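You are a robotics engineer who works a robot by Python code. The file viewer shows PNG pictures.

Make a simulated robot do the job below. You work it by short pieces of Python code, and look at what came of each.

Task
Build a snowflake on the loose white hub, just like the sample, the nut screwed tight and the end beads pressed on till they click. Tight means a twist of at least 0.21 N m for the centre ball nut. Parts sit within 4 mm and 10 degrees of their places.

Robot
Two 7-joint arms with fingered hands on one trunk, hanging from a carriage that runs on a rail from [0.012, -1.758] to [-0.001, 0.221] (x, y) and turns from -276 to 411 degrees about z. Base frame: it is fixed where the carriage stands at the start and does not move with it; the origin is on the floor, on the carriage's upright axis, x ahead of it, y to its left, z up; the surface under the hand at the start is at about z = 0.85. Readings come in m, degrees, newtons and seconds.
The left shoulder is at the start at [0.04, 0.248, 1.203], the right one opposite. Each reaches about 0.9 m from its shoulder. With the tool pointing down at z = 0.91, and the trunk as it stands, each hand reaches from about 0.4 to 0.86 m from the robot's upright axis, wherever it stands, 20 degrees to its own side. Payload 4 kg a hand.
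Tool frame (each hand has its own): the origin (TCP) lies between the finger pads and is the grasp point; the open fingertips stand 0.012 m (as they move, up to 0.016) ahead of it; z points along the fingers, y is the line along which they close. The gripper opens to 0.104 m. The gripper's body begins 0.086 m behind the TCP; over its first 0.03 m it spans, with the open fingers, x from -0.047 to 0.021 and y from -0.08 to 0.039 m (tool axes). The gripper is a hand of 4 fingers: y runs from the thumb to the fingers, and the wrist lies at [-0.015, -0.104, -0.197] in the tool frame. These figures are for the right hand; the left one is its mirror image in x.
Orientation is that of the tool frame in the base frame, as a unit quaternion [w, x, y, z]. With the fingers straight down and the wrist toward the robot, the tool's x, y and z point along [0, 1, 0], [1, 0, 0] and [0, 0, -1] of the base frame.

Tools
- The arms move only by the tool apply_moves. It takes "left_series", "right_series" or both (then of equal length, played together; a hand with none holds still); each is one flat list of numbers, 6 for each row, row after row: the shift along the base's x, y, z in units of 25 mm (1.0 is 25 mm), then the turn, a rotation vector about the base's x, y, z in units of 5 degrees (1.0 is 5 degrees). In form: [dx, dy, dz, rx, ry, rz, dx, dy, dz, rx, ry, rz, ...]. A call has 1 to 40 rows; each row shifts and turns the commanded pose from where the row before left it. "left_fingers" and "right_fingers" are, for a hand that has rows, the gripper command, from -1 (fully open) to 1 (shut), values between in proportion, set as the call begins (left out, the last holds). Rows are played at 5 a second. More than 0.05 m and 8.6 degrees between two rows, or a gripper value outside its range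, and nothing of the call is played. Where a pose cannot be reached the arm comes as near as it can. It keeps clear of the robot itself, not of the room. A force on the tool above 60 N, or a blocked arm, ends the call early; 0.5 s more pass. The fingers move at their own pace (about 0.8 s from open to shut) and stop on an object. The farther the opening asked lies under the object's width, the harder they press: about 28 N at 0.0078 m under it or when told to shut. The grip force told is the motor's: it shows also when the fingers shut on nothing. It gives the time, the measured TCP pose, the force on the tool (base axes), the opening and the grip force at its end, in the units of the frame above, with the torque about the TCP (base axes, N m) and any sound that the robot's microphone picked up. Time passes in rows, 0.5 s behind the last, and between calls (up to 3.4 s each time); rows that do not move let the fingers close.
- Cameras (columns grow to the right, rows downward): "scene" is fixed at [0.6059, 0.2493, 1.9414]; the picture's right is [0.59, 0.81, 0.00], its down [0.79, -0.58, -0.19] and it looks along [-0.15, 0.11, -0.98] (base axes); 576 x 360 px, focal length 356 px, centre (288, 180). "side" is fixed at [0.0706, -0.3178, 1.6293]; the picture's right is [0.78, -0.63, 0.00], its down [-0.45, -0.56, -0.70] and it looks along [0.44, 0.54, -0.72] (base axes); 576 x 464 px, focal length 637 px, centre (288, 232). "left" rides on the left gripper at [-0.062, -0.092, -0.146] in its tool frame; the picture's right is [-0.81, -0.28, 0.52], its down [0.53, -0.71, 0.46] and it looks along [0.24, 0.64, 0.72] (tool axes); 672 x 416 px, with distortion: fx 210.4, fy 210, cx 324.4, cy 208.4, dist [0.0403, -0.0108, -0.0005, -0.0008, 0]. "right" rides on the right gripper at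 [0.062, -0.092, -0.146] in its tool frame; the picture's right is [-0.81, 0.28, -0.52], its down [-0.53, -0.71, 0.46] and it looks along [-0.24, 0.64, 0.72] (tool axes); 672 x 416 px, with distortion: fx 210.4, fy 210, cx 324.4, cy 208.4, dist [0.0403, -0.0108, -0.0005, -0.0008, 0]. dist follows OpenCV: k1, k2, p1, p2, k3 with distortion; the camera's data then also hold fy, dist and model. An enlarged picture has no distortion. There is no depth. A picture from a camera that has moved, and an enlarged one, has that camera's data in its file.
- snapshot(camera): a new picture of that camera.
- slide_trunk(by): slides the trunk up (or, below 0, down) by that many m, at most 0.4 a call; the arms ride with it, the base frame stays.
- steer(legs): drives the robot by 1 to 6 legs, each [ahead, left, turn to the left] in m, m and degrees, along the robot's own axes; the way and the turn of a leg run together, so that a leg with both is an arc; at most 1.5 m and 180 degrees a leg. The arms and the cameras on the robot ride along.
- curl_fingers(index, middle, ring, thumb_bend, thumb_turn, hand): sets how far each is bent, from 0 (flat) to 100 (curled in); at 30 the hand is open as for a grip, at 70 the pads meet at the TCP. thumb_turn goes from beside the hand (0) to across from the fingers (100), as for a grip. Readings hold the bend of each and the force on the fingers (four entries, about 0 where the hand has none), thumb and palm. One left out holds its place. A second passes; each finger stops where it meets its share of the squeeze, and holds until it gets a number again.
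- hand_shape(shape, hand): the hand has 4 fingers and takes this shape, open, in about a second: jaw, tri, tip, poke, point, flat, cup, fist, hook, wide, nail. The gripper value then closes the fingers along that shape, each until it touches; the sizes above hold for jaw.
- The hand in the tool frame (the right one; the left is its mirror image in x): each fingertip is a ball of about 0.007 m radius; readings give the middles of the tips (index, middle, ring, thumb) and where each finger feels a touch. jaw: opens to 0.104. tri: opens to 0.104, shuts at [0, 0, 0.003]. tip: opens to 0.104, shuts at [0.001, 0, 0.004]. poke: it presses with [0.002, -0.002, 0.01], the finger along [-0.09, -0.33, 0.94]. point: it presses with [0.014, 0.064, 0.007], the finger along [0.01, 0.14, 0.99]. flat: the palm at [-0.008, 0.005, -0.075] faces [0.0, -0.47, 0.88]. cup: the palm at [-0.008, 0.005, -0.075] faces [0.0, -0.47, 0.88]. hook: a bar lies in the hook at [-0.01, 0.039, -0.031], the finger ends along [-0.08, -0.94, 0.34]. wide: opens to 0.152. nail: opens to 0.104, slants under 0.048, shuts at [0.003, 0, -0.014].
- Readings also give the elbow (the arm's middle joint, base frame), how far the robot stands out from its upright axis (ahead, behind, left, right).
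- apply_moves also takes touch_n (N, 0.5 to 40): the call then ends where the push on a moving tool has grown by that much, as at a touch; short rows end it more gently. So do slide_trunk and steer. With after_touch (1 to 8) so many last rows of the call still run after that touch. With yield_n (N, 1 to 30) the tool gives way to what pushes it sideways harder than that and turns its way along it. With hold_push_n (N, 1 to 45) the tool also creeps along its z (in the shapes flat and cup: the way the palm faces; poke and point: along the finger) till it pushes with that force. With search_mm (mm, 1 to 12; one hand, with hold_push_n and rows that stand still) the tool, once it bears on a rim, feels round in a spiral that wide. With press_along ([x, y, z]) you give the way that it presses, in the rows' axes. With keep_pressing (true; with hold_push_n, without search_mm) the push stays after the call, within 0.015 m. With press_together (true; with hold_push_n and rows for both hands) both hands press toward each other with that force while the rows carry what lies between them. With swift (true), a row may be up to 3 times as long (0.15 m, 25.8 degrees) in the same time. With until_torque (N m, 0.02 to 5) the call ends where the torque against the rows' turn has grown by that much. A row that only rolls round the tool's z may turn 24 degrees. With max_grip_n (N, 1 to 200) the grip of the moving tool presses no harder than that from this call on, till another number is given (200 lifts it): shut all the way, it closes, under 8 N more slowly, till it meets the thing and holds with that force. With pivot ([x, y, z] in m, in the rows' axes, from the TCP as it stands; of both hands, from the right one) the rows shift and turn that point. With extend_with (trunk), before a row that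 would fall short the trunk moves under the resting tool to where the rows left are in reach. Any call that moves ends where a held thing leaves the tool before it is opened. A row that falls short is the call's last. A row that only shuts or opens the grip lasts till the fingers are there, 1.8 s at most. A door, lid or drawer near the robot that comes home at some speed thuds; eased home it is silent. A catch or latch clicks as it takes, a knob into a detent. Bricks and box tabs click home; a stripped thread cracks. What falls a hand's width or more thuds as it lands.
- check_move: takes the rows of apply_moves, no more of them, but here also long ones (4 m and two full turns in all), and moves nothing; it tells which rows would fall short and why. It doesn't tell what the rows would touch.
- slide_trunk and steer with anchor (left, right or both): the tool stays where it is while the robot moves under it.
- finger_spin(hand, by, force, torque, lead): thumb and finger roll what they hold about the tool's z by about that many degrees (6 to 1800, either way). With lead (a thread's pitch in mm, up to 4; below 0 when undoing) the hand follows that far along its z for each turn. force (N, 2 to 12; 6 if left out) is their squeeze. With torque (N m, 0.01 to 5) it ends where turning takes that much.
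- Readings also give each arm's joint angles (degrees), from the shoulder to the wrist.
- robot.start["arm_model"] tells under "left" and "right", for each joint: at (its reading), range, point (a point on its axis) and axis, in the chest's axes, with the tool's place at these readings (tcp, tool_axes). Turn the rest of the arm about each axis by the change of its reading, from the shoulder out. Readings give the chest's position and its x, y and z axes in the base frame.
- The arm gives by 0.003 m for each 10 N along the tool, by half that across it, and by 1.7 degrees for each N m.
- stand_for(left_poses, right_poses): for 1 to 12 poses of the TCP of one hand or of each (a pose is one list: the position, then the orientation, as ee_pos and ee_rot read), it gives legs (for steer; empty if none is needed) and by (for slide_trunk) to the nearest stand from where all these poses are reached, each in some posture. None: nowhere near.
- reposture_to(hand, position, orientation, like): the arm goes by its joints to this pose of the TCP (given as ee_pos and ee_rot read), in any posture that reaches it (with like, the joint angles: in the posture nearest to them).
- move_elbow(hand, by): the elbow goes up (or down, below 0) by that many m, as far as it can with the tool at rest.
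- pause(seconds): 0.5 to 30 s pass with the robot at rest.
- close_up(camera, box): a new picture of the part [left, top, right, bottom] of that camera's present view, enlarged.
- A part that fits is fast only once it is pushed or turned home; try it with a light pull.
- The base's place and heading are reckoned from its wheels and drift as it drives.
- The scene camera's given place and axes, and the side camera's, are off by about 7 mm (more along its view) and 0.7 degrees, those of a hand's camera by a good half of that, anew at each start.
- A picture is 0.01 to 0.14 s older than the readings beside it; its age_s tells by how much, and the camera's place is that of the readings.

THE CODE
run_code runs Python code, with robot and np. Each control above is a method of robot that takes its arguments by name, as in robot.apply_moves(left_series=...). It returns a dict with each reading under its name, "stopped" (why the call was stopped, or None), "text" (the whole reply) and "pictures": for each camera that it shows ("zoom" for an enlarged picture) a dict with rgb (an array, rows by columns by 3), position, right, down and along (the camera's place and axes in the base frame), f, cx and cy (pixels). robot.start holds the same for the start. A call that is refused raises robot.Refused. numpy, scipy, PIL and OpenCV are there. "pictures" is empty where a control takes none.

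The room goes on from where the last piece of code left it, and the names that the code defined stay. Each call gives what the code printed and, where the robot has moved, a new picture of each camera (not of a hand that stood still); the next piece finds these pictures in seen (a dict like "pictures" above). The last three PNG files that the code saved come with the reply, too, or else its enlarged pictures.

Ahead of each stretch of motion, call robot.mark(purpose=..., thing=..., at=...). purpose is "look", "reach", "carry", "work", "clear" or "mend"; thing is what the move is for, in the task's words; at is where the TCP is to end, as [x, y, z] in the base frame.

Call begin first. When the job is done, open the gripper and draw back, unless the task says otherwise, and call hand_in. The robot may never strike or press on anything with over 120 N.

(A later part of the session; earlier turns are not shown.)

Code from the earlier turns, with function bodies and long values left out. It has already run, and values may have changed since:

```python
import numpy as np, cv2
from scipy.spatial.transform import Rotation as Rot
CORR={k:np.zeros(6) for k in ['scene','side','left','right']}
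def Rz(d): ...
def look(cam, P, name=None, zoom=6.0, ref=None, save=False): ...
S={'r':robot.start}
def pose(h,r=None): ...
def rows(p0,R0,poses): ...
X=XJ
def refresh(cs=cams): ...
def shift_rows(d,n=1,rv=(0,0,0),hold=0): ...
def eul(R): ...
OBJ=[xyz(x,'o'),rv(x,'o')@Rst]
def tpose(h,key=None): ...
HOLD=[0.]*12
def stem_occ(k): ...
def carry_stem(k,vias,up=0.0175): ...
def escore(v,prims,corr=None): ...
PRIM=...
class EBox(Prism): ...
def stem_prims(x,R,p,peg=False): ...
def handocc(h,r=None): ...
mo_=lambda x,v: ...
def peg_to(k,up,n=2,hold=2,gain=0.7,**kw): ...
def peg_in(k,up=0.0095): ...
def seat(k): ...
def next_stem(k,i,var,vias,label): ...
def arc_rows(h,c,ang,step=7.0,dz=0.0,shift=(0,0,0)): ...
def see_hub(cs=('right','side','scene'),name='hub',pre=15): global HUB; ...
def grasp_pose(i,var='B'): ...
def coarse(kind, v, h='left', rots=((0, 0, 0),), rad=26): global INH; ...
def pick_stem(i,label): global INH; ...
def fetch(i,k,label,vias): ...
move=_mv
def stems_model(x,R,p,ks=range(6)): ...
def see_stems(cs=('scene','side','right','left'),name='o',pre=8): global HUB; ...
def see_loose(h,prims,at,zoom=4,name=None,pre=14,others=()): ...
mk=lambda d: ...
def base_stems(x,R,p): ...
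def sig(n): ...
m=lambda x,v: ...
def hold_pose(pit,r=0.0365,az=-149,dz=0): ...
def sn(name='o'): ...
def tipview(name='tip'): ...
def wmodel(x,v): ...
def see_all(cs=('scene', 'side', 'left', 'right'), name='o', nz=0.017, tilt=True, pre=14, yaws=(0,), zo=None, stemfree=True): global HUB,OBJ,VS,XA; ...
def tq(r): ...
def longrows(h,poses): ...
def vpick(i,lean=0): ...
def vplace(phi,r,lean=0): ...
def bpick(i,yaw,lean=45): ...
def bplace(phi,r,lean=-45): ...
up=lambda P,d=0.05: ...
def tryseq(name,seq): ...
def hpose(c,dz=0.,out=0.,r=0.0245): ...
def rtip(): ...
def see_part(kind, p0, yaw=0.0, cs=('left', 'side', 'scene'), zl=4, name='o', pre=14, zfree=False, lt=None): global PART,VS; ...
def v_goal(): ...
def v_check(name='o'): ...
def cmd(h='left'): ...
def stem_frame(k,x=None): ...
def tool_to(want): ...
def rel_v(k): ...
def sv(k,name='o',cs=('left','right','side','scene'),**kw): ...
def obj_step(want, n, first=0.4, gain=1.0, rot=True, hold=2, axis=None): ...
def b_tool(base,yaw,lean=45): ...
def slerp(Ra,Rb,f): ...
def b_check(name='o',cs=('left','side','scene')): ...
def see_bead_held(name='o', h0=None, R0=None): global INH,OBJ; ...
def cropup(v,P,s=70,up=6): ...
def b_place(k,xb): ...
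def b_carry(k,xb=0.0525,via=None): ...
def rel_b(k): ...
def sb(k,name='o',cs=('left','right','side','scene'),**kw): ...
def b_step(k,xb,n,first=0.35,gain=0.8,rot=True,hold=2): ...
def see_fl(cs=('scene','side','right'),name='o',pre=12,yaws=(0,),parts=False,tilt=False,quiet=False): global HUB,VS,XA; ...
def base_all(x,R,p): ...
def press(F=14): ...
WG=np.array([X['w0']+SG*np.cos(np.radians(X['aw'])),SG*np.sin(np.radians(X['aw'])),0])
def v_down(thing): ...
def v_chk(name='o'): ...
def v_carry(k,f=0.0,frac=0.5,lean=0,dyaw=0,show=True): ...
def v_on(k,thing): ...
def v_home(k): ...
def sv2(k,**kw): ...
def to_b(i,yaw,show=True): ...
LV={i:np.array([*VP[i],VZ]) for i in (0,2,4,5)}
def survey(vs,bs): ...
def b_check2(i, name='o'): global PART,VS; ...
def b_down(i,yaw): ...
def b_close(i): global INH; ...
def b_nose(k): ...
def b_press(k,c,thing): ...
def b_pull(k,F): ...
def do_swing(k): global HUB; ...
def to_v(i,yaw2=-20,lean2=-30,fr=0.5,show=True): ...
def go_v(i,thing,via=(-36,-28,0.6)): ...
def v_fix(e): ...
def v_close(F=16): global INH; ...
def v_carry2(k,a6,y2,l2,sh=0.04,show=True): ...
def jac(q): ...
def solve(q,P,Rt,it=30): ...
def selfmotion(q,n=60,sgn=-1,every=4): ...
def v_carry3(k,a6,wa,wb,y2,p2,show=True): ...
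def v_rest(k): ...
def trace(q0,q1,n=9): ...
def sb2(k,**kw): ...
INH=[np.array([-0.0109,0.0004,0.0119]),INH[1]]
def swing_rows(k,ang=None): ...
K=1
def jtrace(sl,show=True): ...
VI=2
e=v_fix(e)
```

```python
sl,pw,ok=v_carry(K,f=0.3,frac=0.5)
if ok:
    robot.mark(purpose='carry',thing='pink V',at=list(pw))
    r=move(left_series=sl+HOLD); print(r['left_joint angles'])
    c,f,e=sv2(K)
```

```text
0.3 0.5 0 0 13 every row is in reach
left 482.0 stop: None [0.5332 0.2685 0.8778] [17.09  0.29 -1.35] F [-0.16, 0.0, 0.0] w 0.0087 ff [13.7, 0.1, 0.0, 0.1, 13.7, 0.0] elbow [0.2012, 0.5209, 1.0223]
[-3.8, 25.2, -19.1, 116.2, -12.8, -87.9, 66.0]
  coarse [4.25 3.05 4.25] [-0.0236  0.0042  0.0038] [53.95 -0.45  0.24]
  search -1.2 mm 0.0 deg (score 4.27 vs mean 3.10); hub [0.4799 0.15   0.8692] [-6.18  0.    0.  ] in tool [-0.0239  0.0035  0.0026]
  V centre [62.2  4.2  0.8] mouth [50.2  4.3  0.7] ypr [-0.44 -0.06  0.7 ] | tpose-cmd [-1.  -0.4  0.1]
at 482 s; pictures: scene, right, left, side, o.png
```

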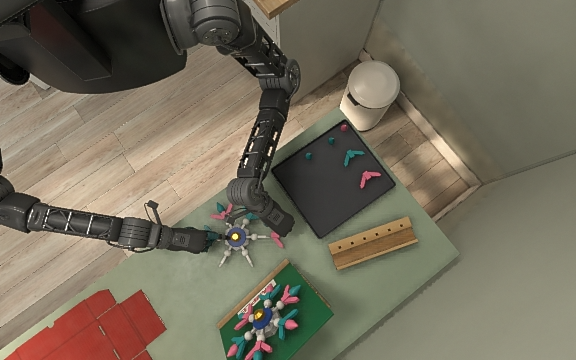

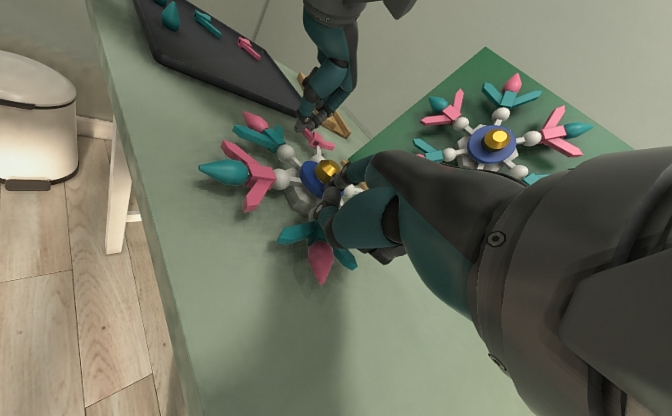

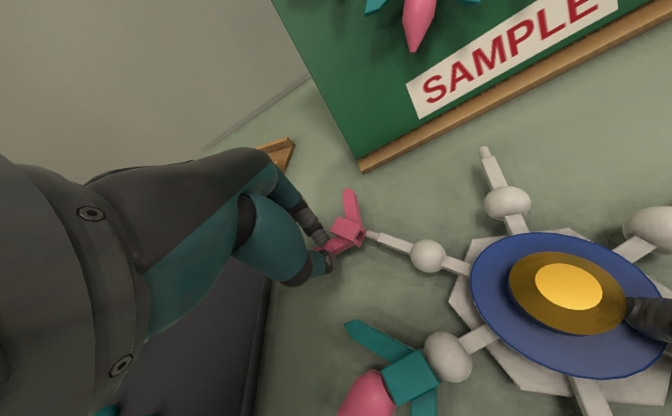

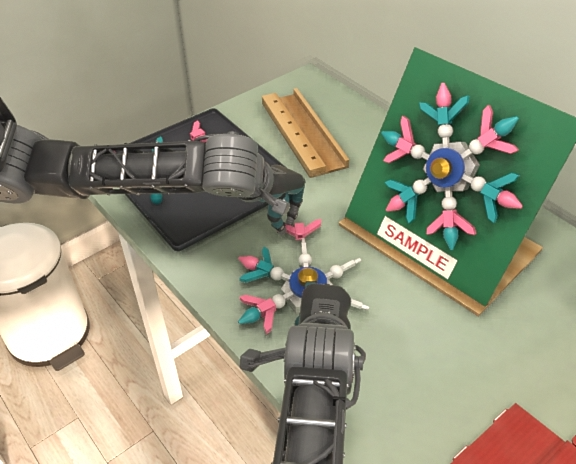

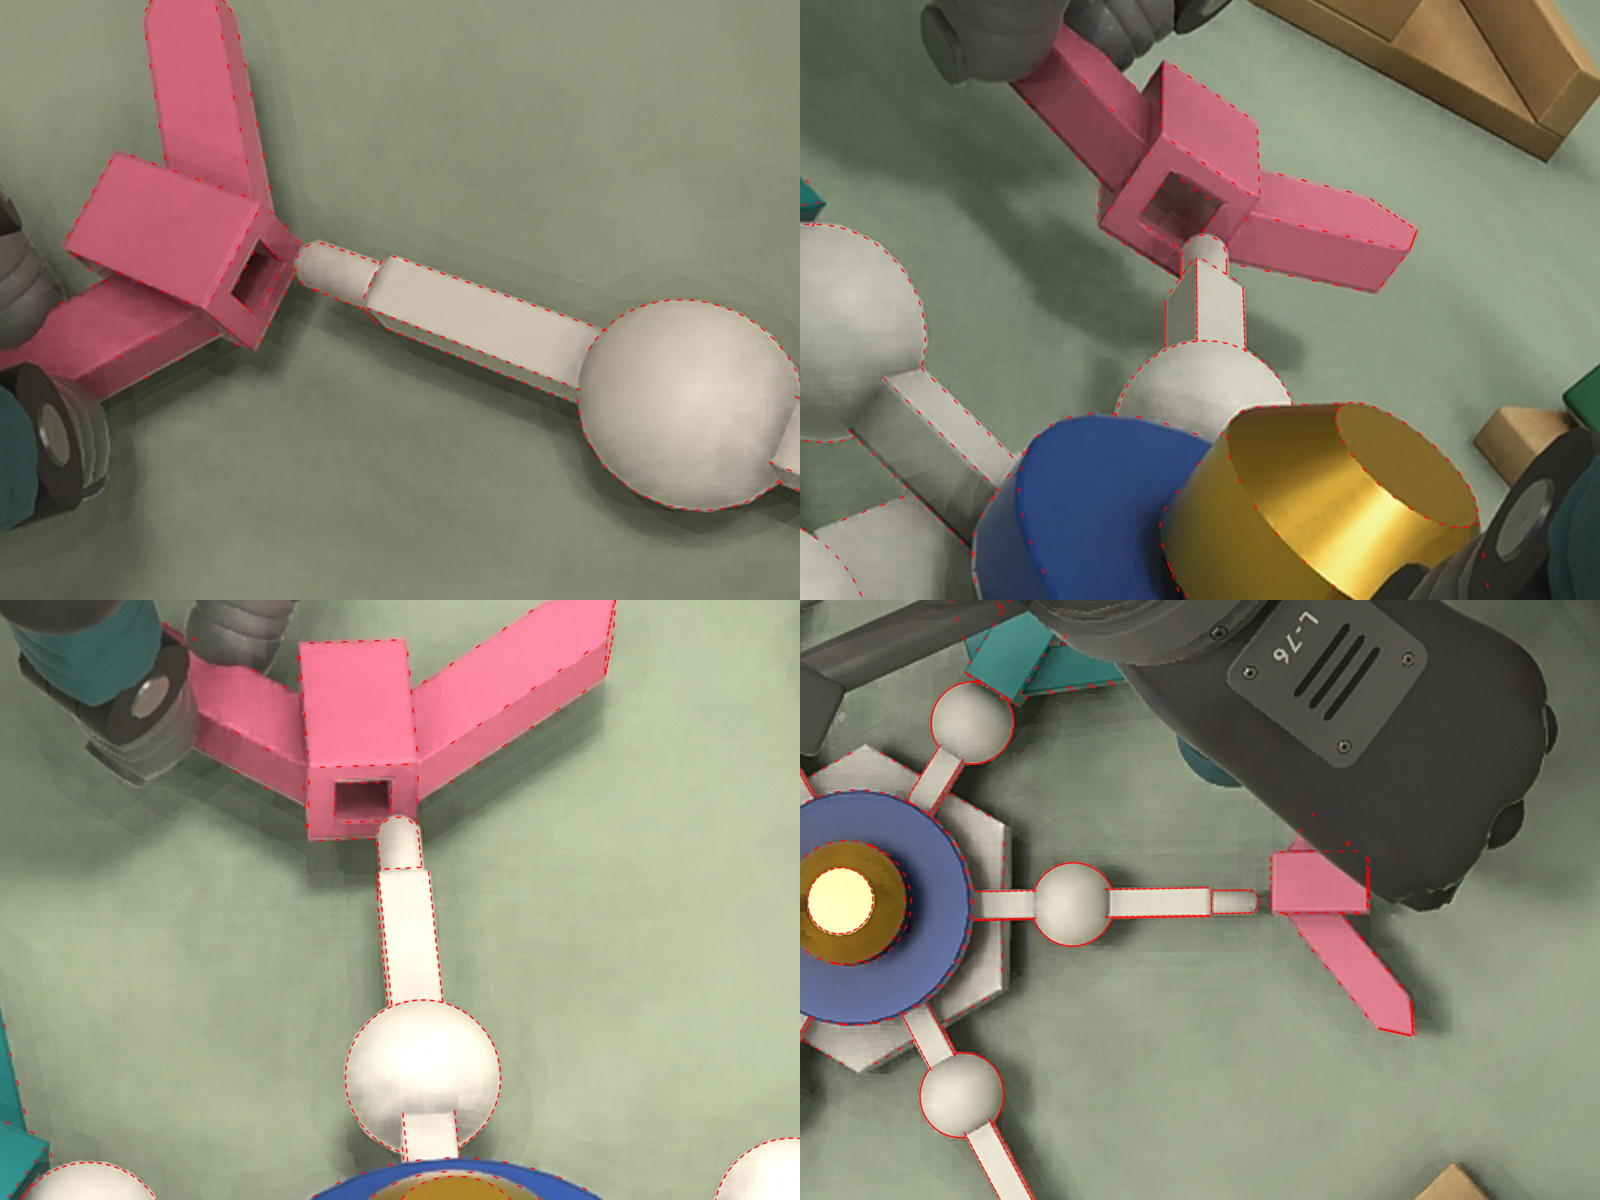

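```python
b,Rs_=stem_frame(K); u=Rs_[:,0]
r=move(left_series=obj_step([b+u*(0.0495+0.012),Rs_],2,first=1.0,gain=0.8,axis=u),touch_n=3.0)
c,f,e=sv(K,verbose=0,name=None)
if max(abs(f[1]),abs(f[2]))<0.002:
    ok=v_on(K,'pink V'); print(ok)
```

```text
left 483.3 stop: None [0.5355 0.2667 0.8762] [17.66 -0.02 -1.72] F [0.06, -0.34, -0.05] w 0.0079 ff [13.8, 0.1, 0.1, 0.0, 13.8, 0.0] elbow [0.2033, 0.5161, 1.0217]
  search 1.8 mm 1.6 deg (score 1.67 vs mean 1.47); hub [0.4795 0.1511 0.8692] [-5.02  0.    0.  ] in tool [-0.0245  0.003   0.0042]
  V centre [61.8 -3.2 -1.2] mouth [49.8 -2.8 -1.1] ypr [-1.52  0.37  0.97] | tpose-cmd [0.5 0.9 0.4]
at 483 s; pictures: scene, right, left, side, 1606_zoom.png, 1607_zoom.png, 1608_zoom.png
```

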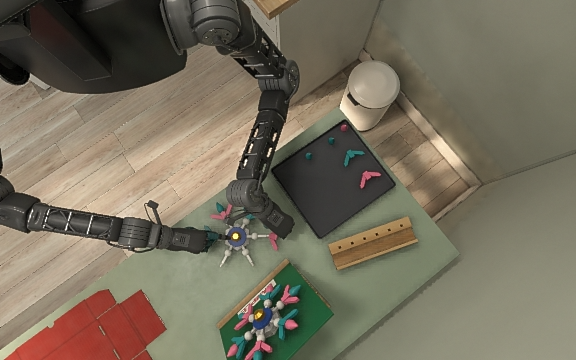

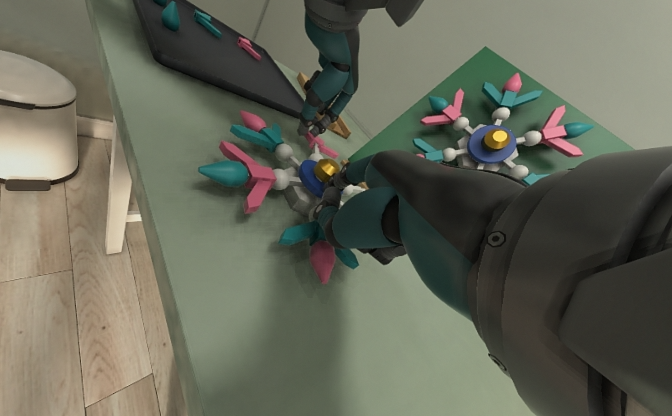

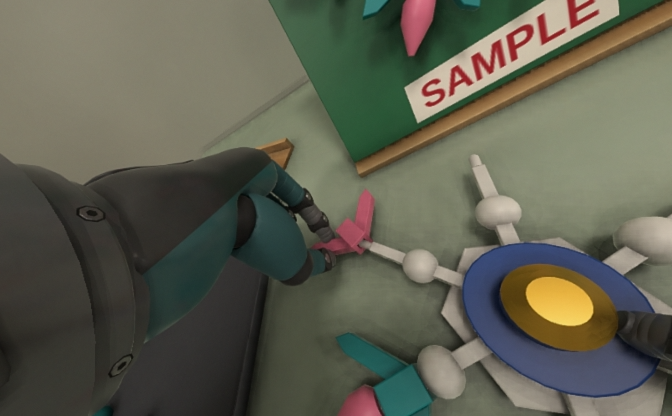

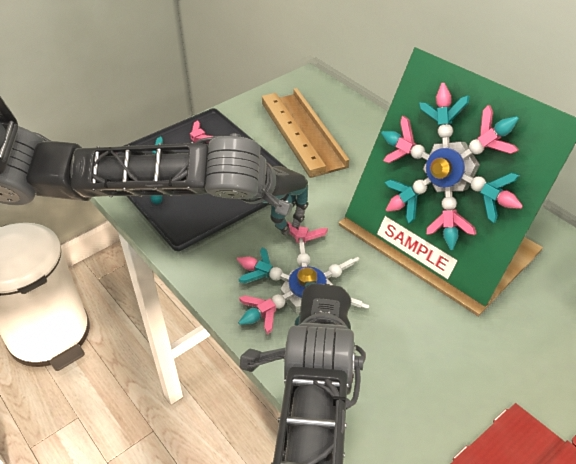

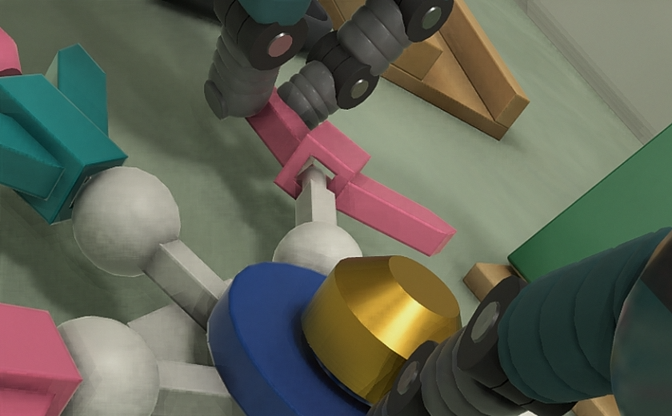

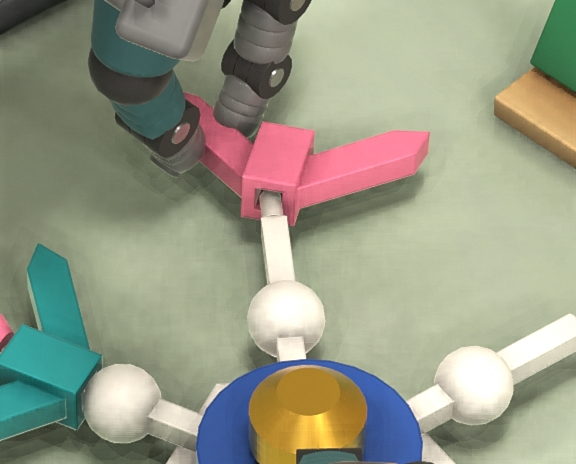

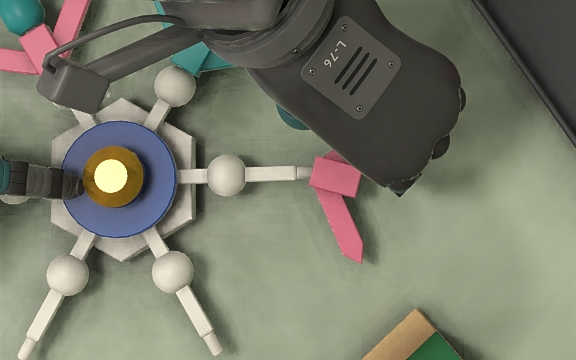

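```python
r=S['r']; print(r['left_fingertips'],r.get('left_touch'),r['left_finger forces'],r['left_force'],r['left_torque'] if 'left_torque' in r else '')
b,Rs_=stem_frame(K); refresh(['left']); CORR.pop('tleft',None); vl=look('left',b+Rs_@[0.045,0,0],zoom=3.2)
p,R=pose('left'); Rv0=R@INH[1]
best=None; I0=[INH[0].copy(),INH[1].copy()]
for a in (-12,-18,-24):
    Rn=Rv0@Rz(a); mouth=b+Rs_@[0.045,0,0]; cn=mouth+Rn@[0.012,0,0]
    INH=[R.T@(cn-p),R.T@Rn]; coarse('v',vl,rots=((0,0,0),(0,4,0),(0,-4,0)),rad=14)
c,f,e=sv(K,verbose=1)
```

```text
[[-0.0056, 0.0092, 0.004], [0.008, -0.0014, -0.0591], [0.0259, -0.0032, -0.0658], [0.0001, -0.0105, 0.0018]] [[-0.0053, 0.0044, 0.0037], None, None, [-0.0008, -0.0053, 0.0036]] [13.8, 0.1, 0.1, 0.0, 13.8, 0.0] [-0.2, -0.2, -0.4] 
  coarse [2.18 2.27 2.43] [-0.0286 -0.0023  0.0052] [40.54 -3.94  1.61]
  coarse [3.87 3.88 3.43] [-0.0295 -0.0023  0.0046] [36.45  4.33  0.3 ]
  coarse [2.16 2.16 2.25] [-0.0298 -0.0004  0.0041] [31.32 -3.24 -1.35]
 views: le:272/0.37 ri:404/0.39 si:526/0.56 sc:848/0.42
  ox=543.75(0.16), oy=238.06(0.16), oz=872.56(0.11), ao1=-2.06(0.24), ao2=4.96(0.22), ao3=3.63(0.15), odep=3.63(0.43), hx=479.60(0.13), hy=151.03(0.14), ah3=0.07(0.02)
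  search -1.8 mm -0.8 deg (score 2.57 vs mean 2.20); hub [0.4796 0.151  0.8692] [-4.96  0.    0.  ] in tool [-0.0295 -0.0021  0.0039]
  V centre [54.6 -3.7 -0.8] mouth [43.5  0.6 -0.3] ypr [-21.36   2.4   -0.65] | tpose-cmd [0.4 0.9 0.7]
at 483 s; pictures: o.png
```

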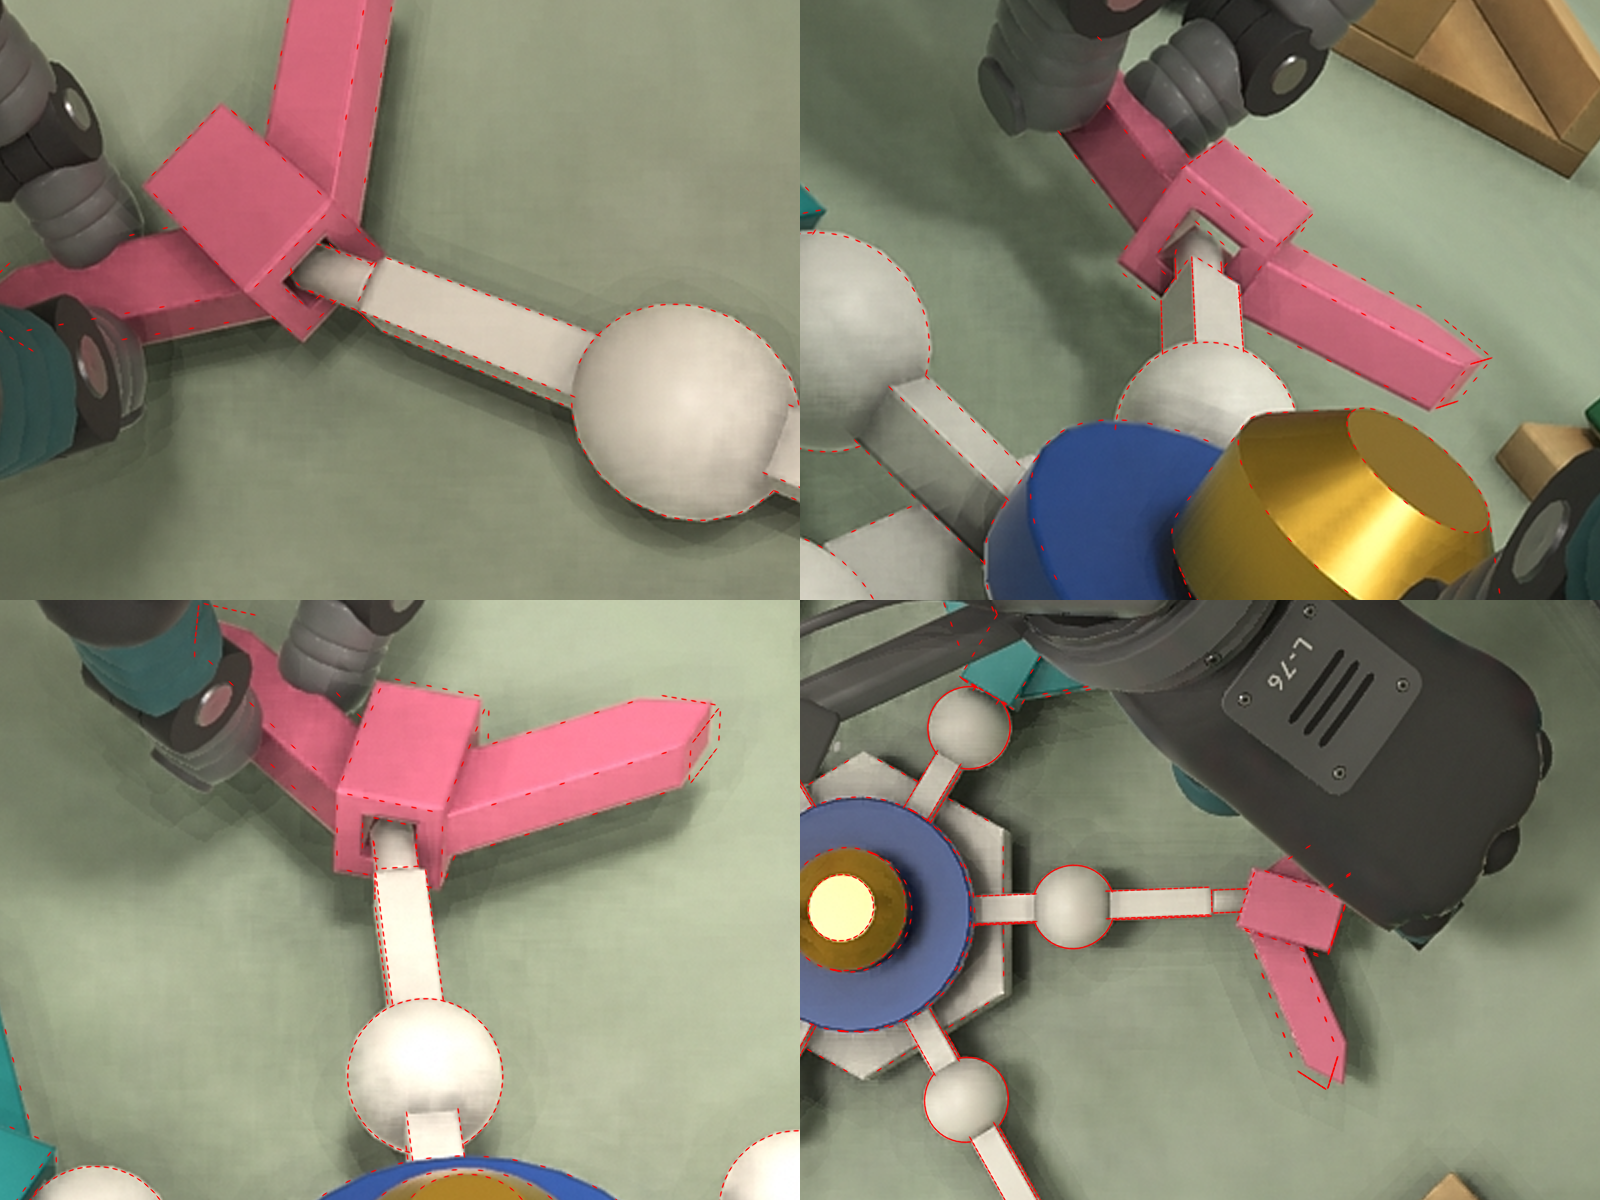

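```python
b,Rs_=stem_frame(K); u=Rs_[:,0]
robot.mark(purpose='mend',thing='pink V',at=list(pose('left')[0]-u*0.003))
r=move(left_series=[0.]*6+shift_rows(-u*0.003,3,hold=2),left_fingers=1,max_grip_n=9,touch_n=3.0)
print(r['left_fingertips'],r.get('left_touch'))
def sv3(k,yaws=(0,-5,-10,-15,-20),mx=0.045,name='o'):
    global INH
    b,Rs_=stem_frame(k); refresh(['left']); CORR.pop('tleft',None); vl=look('left',b+Rs_@[0.045,0,0],zoom=3.2)
    p,R=pose('left'); out=[]; occ=handocc('left')
    G0=INH[0]+INH[1]@WG
    for a in yaws:
        Rn=Rs_@Rz(a); Rh=R.T@Rn; INH=[G0-Rh@WG,Rh]; coarse('v',vl,rots=((0,0,0),),rad=22)
        s,n=escore(vl,PRIM['v'](X,R@INH[1],p+R@INH[0])+occ); out.append((s/max(n,1),INH))
    INH=max(out,key=lambda o:o[0])[1]
    return sv(k,verbose=0,name=name)
c,f,e=sv3(K)
```

```text
left 484.9 stop: None [0.5363 0.2659 0.8765] [17.66 -0.02 -1.72] F [-0.06, 0.07, -0.05] w 0.0093 ff [7.7, 0.0, 0.0, 0.0, 7.7, 0.0] elbow [0.2, 0.5136, 1.0239]
[[-0.0005, 0.0099, 0.0039], [0.008, -0.0014, -0.0591], [0.0259, -0.0032, -0.0658], [-0.0023, -0.0117, 0.0012]] [[-0.0008, 0.005, 0.0027], None, None, [-0.0008, -0.0057, 0.0032]]
  coarse [2.39] [-0.0271  0.0077  0.0041] [57.66  0.45 -0.83]
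  coarse [2.05] [-0.0254  0.0056  0.0032] [52.59 -0.08 -1.05]
  coarse [1.79] [-0.0262  0.0037  0.0027] [47.72 -1.44  4.08]
  coarse [1.6] [-0.0293  0.0009  0.0044] [40.59 -0.49 -2.29]
  coarse [1.71] [-0.0335 -0.0007  0.0051] [35.01 -0.26 -1.79]
  search -0.2 mm 0.0 deg (score 4.22 vs mean 3.13); hub [0.4791 0.1502 0.8692] [-4.72  0.    0.  ] in tool [-0.0265  0.0072  0.0043]
  V centre [64.  -6.8 -1.8] mouth [52.1 -8.3 -1.6] ypr [6.89 1.22 1.45] | tpose-cmd [ 0.9  3.1 -0.1]
at 485 s; pictures: scene, right, side, o.png
```

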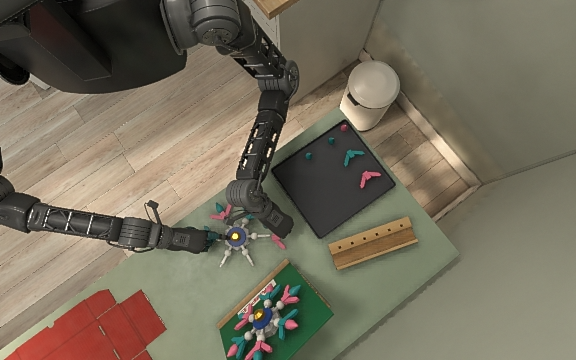

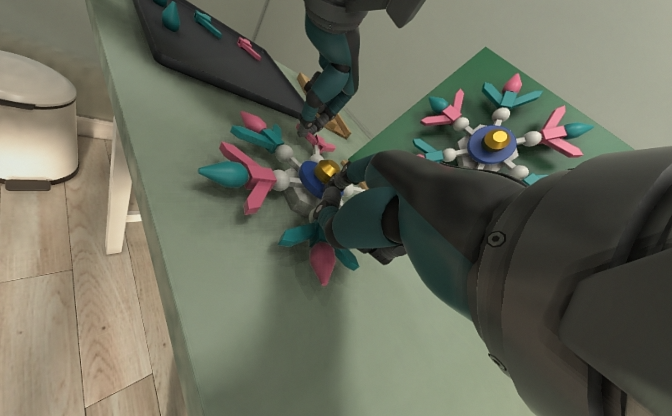

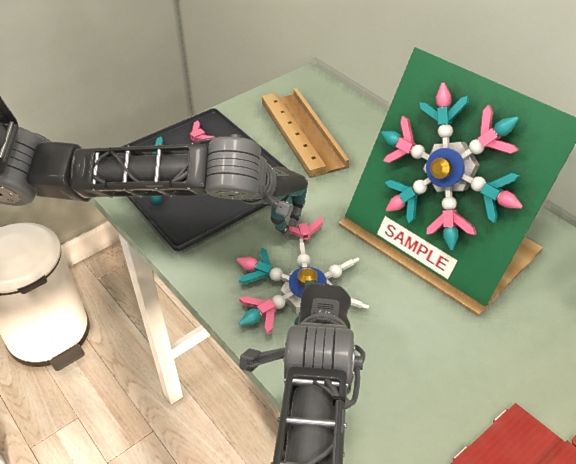

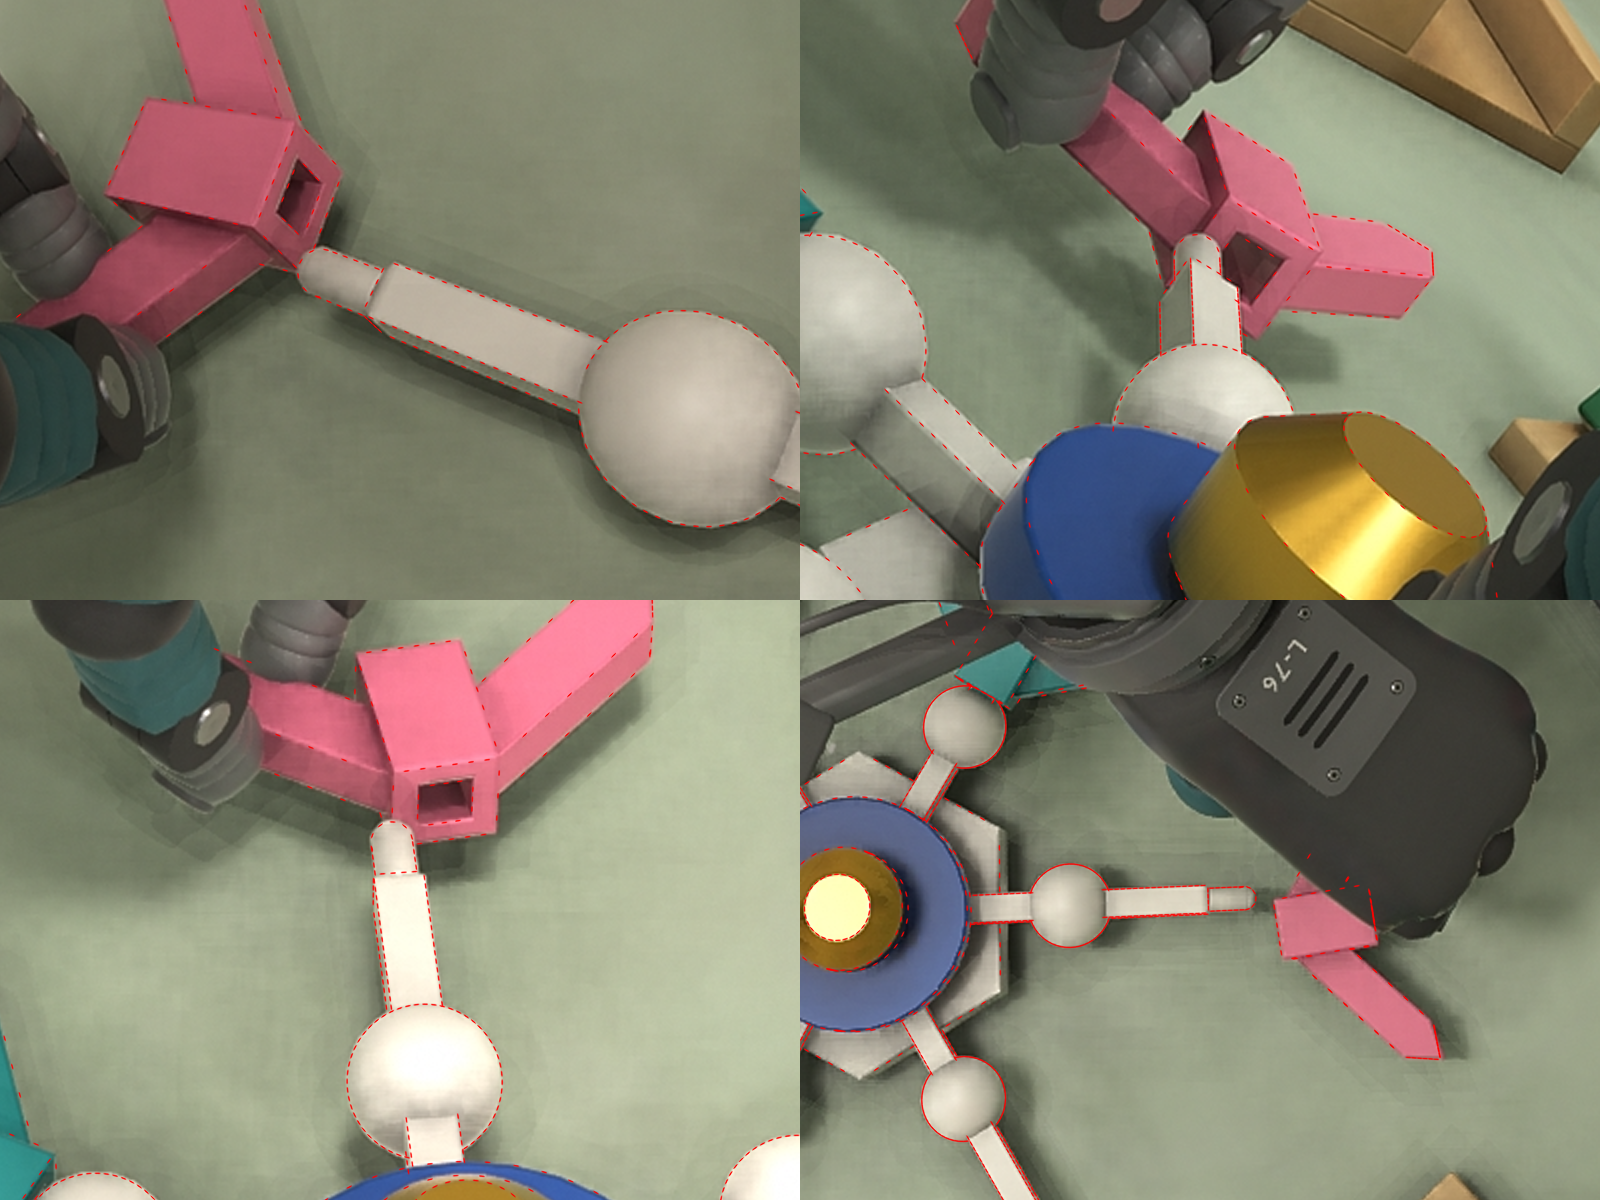

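```python
b,Rs_=stem_frame(K); u=Rs_[:,0]
robot.mark(purpose='carry',thing='pink V',at=list(tool_to([b+u*0.0625,Rs_])[0]))
r=move(left_series=obj_step([b+u*(0.0510+0.012),Rs_],4,first=1.0,gain=0.85,axis=u),touch_n=3.0); print(r['left_fingertips'][0],r['left_fingertips'][3])
c,f,e=sv2(K)
```

```text
left 486.7 stop: None [0.5318 0.2691 0.877 ] [10.79 -0.34 -3.55] F [0.1, -0.3, -0.24] w 0.0085 ff [7.6, 0.0, 0.0, 0.0, 7.5, 0.0] elbow [0.1968, 0.5413, 1.0313]
[-0.0012, 0.0082, 0.0046] [-0.0003, -0.0113, 0.0016]
  coarse [2.45 2.19 3.47] [-0.0263  0.0058  0.0053] [49.4  -0.66  0.49]
  search -0.8 mm 0.0 deg (score 4.26 vs mean 3.10); hub [0.4796 0.1506 0.8692] [-4.86  0.    0.  ] in tool [-0.0258  0.0049  0.0043]
  V centre [59.4  2.5 -0.3] mouth [47.5  4.1 -0.6] ypr [-7.96 -1.08  0.34] | tpose-cmd [-1.   2.1 -0.2]
at 487 s; pictures: scene, left, side, o.png
```

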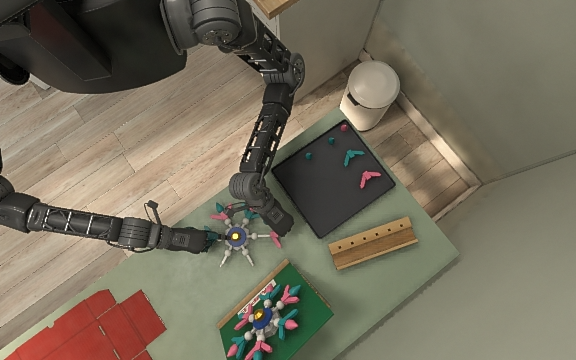

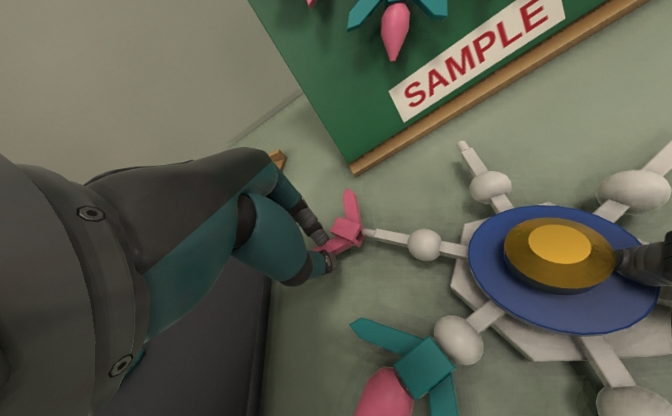

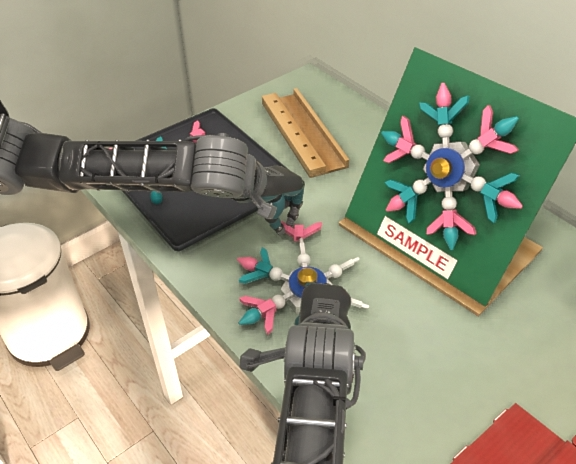

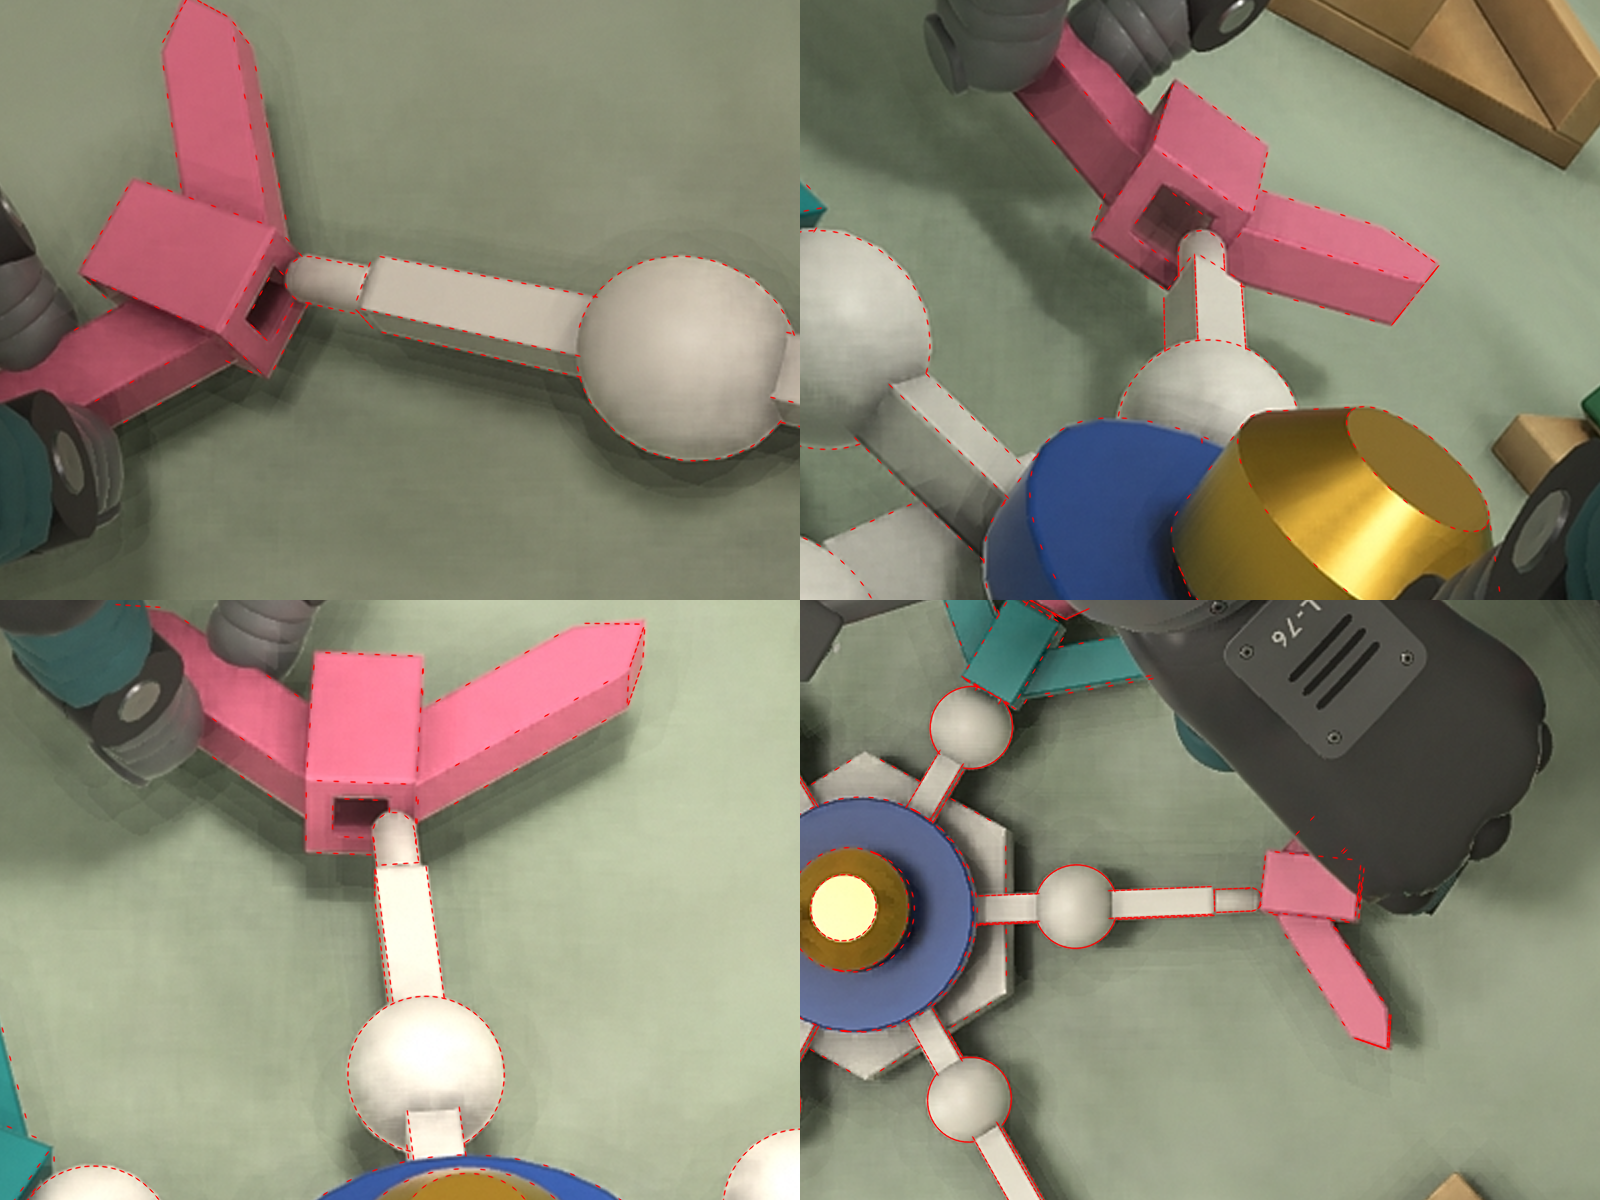

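```python
def mouth_step(k,goal,dyaw=0.,n=3,gain=0.75,first=1.0,hold=2,rpy=0.):
    b,Rs_=stem_frame(k); p,R=tpose('left'); m0=OBJ[0]+OBJ[1]@[-0.012,0,0]; f=Rs_.T@(m0-b); d=np.array(goal)-f; d[1:]*=gain
    e=eul(Rs_.T@OBJ[1]); w=np.radians(Rs_@[-e[2]*rpy,-e[1]*rpy,dyaw]); out=[]
    for i in range(n):
        t=(i+1)/n; g=min(1,t/first); G=Rot.from_rotvec(w*g).as_matrix()
        out.append((m0+Rs_@[d[0]*t,d[1]*g,d[2]*g]+G@(p-m0),G@R))
    return rows(p,R,out)+[0.]*6*hold
r=move(left_series=mouth_step(K,[0.0482,0,0],dyaw=4.0,n=4,rpy=0.7),touch_n=3.0); print(r['left_fingertips'][0],r['left_fingertips'][3])
c,f,e=sv2(K)
```

```text
left 488.1 stop: None [0.5326 0.2672 0.8788] [14.77 -0.99 -3.22] F [-0.36, -0.29, 0.02] w 0.009 ff [7.6, 0.0, 0.0, 0.1, 7.6, 0.0] elbow [0.1959, 0.5292, 1.0247]
[-0.0012, 0.0082, 0.0046] [-0.0003, -0.0113, 0.0016]
  coarse [4.13 4.12 2.8 ] [-0.0269  0.005   0.0046] [52.2  -0.53  0.05]
  search -0.4 mm 0.0 deg (score 4.40 vs mean 3.22); hub [0.4796 0.1507 0.8692] [-4.9  0.   0. ] in tool [-0.027   0.005   0.0044]
  V centre [59.4 -0.4  0.3] mouth [47.5  0.3  0.3] ypr [-3.59 -0.24  0.07] | tpose-cmd [-1.2  2.2  0.3]
at 488 s; pictures: scene, right, left, side, o.png
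```

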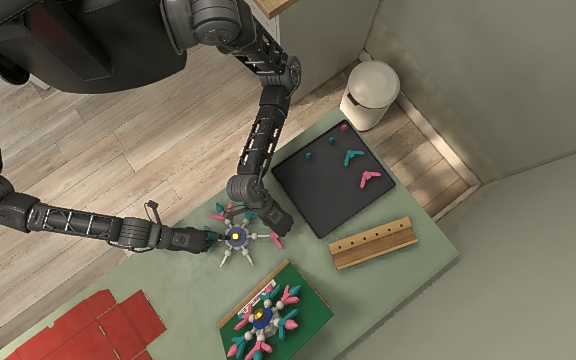

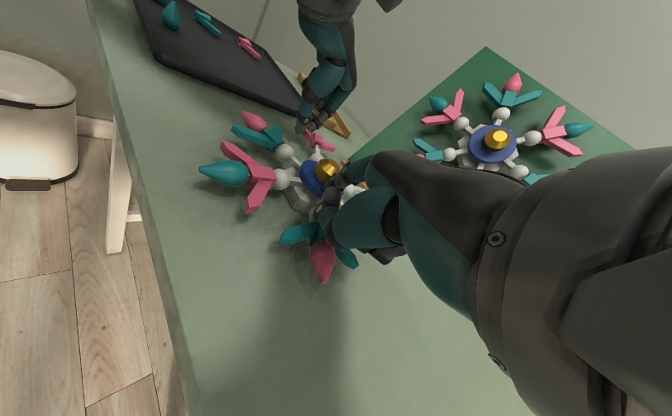

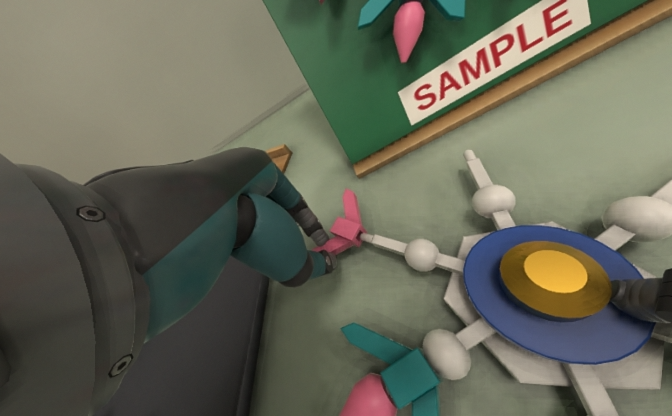

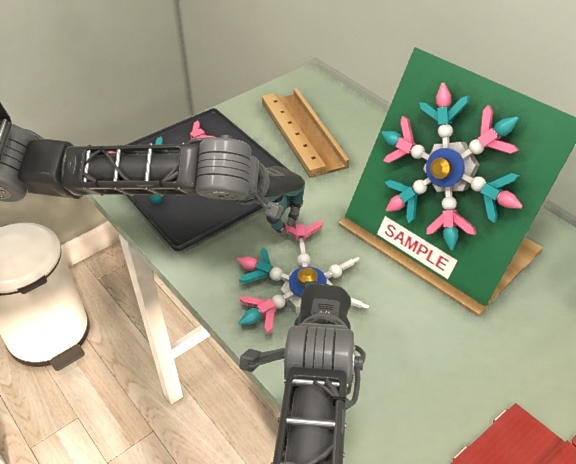

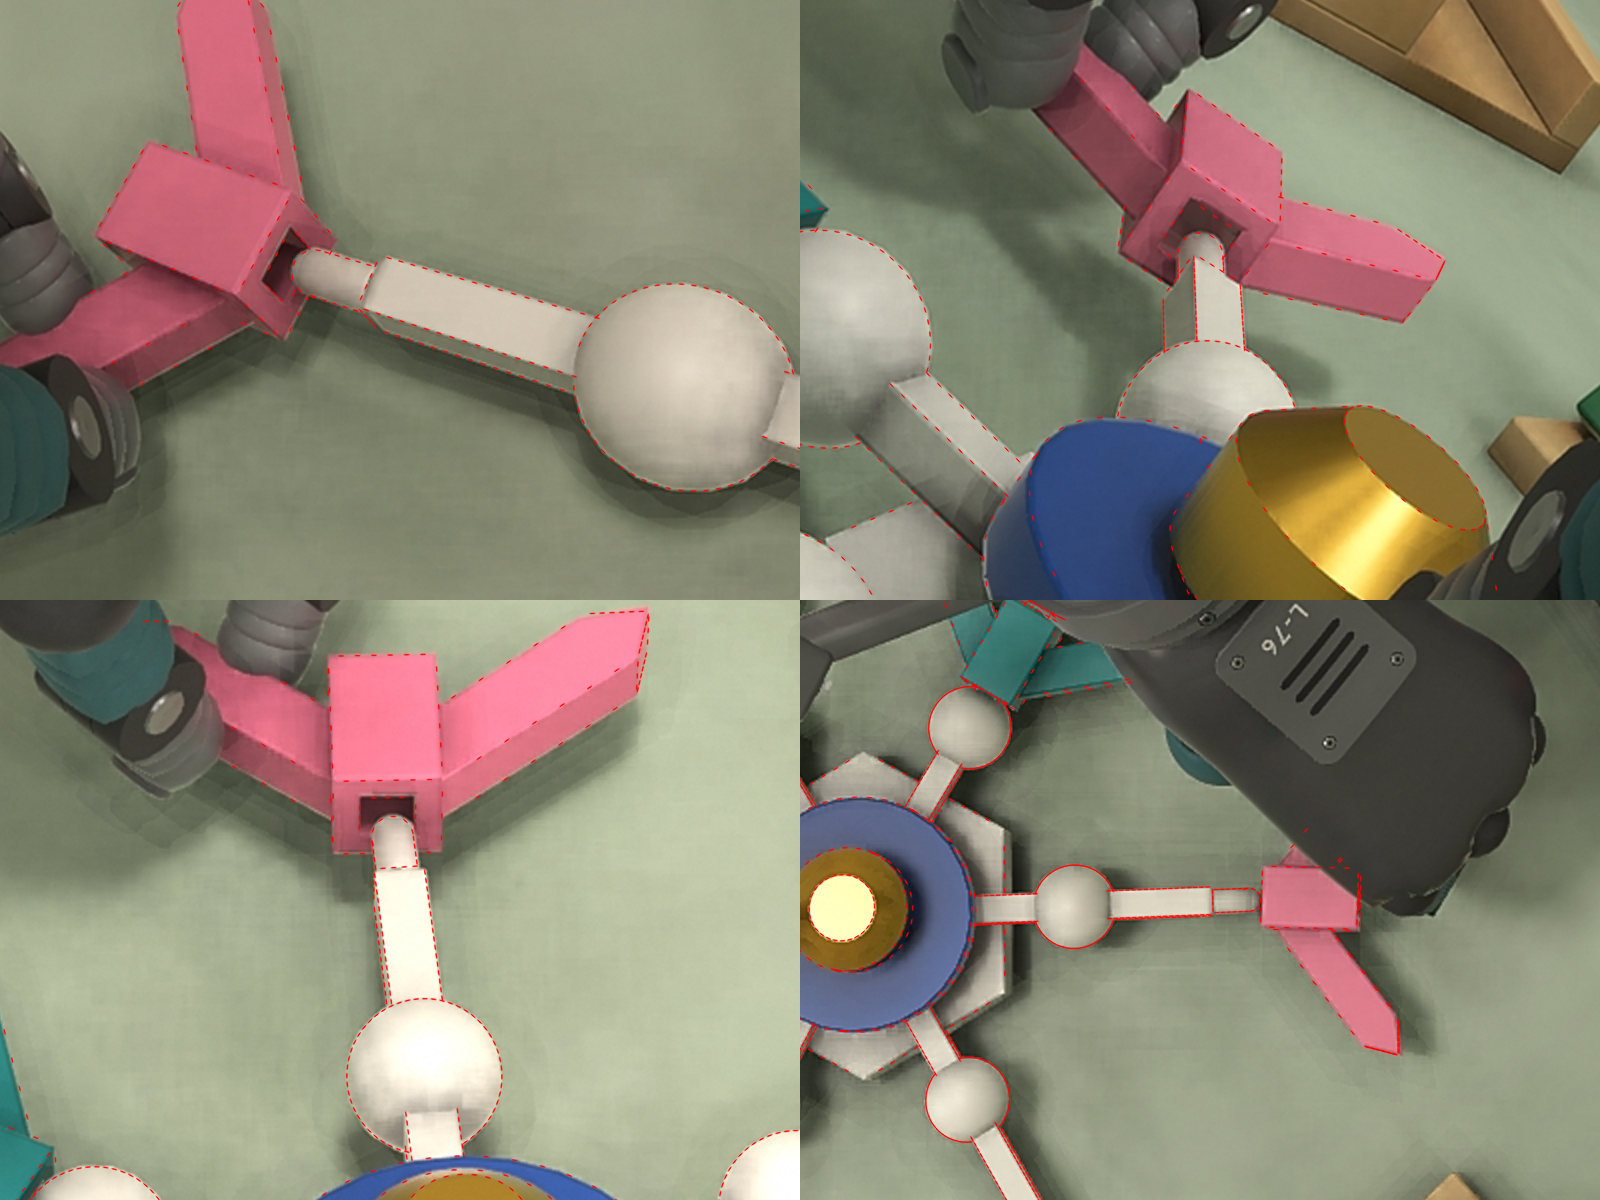

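```python
r=move(left_series=mouth_step(K,[0.0380,0,0],dyaw=2.5,n=5,first=0.6),touch_n=3.0); print(r['left_fingertips'][0],r['left_fingertips'][3])
c,f,e=sv2(K)
```

```text
left 490.0 stop: None [0.5275 0.2593 0.8777] [16.89 -1.17 -3.43] F [-0.3, -0.08, -0.04] w 0.0078 ff [7.3, 0.0, 0.1, 0.0, 7.4, 0.0] elbow [0.1898, 0.5188, 1.0218]
[-0.0012, 0.0082, 0.0046] [-0.0015, -0.0122, 0.0035]
  coarse [4.04 4.03 2.4 ] [-0.0251  0.0042  0.0045] [57.1  -0.91 -0.84]
  search -0.2 mm 0.0 deg (score 4.34 vs mean 3.20); hub [0.4795 0.1507 0.8692] [-4.99  0.    0.  ] in tool [-0.0251  0.0042  0.0044]
  V centre [51.5 -0.8 -0. ] mouth [39.5 -1.1 -0.1] ypr [ 1.31 -0.59 -0.95] | tpose-cmd [1.7 1.7 0.2]
at 490 s; pictures: scene, right, left, side, o.png
```

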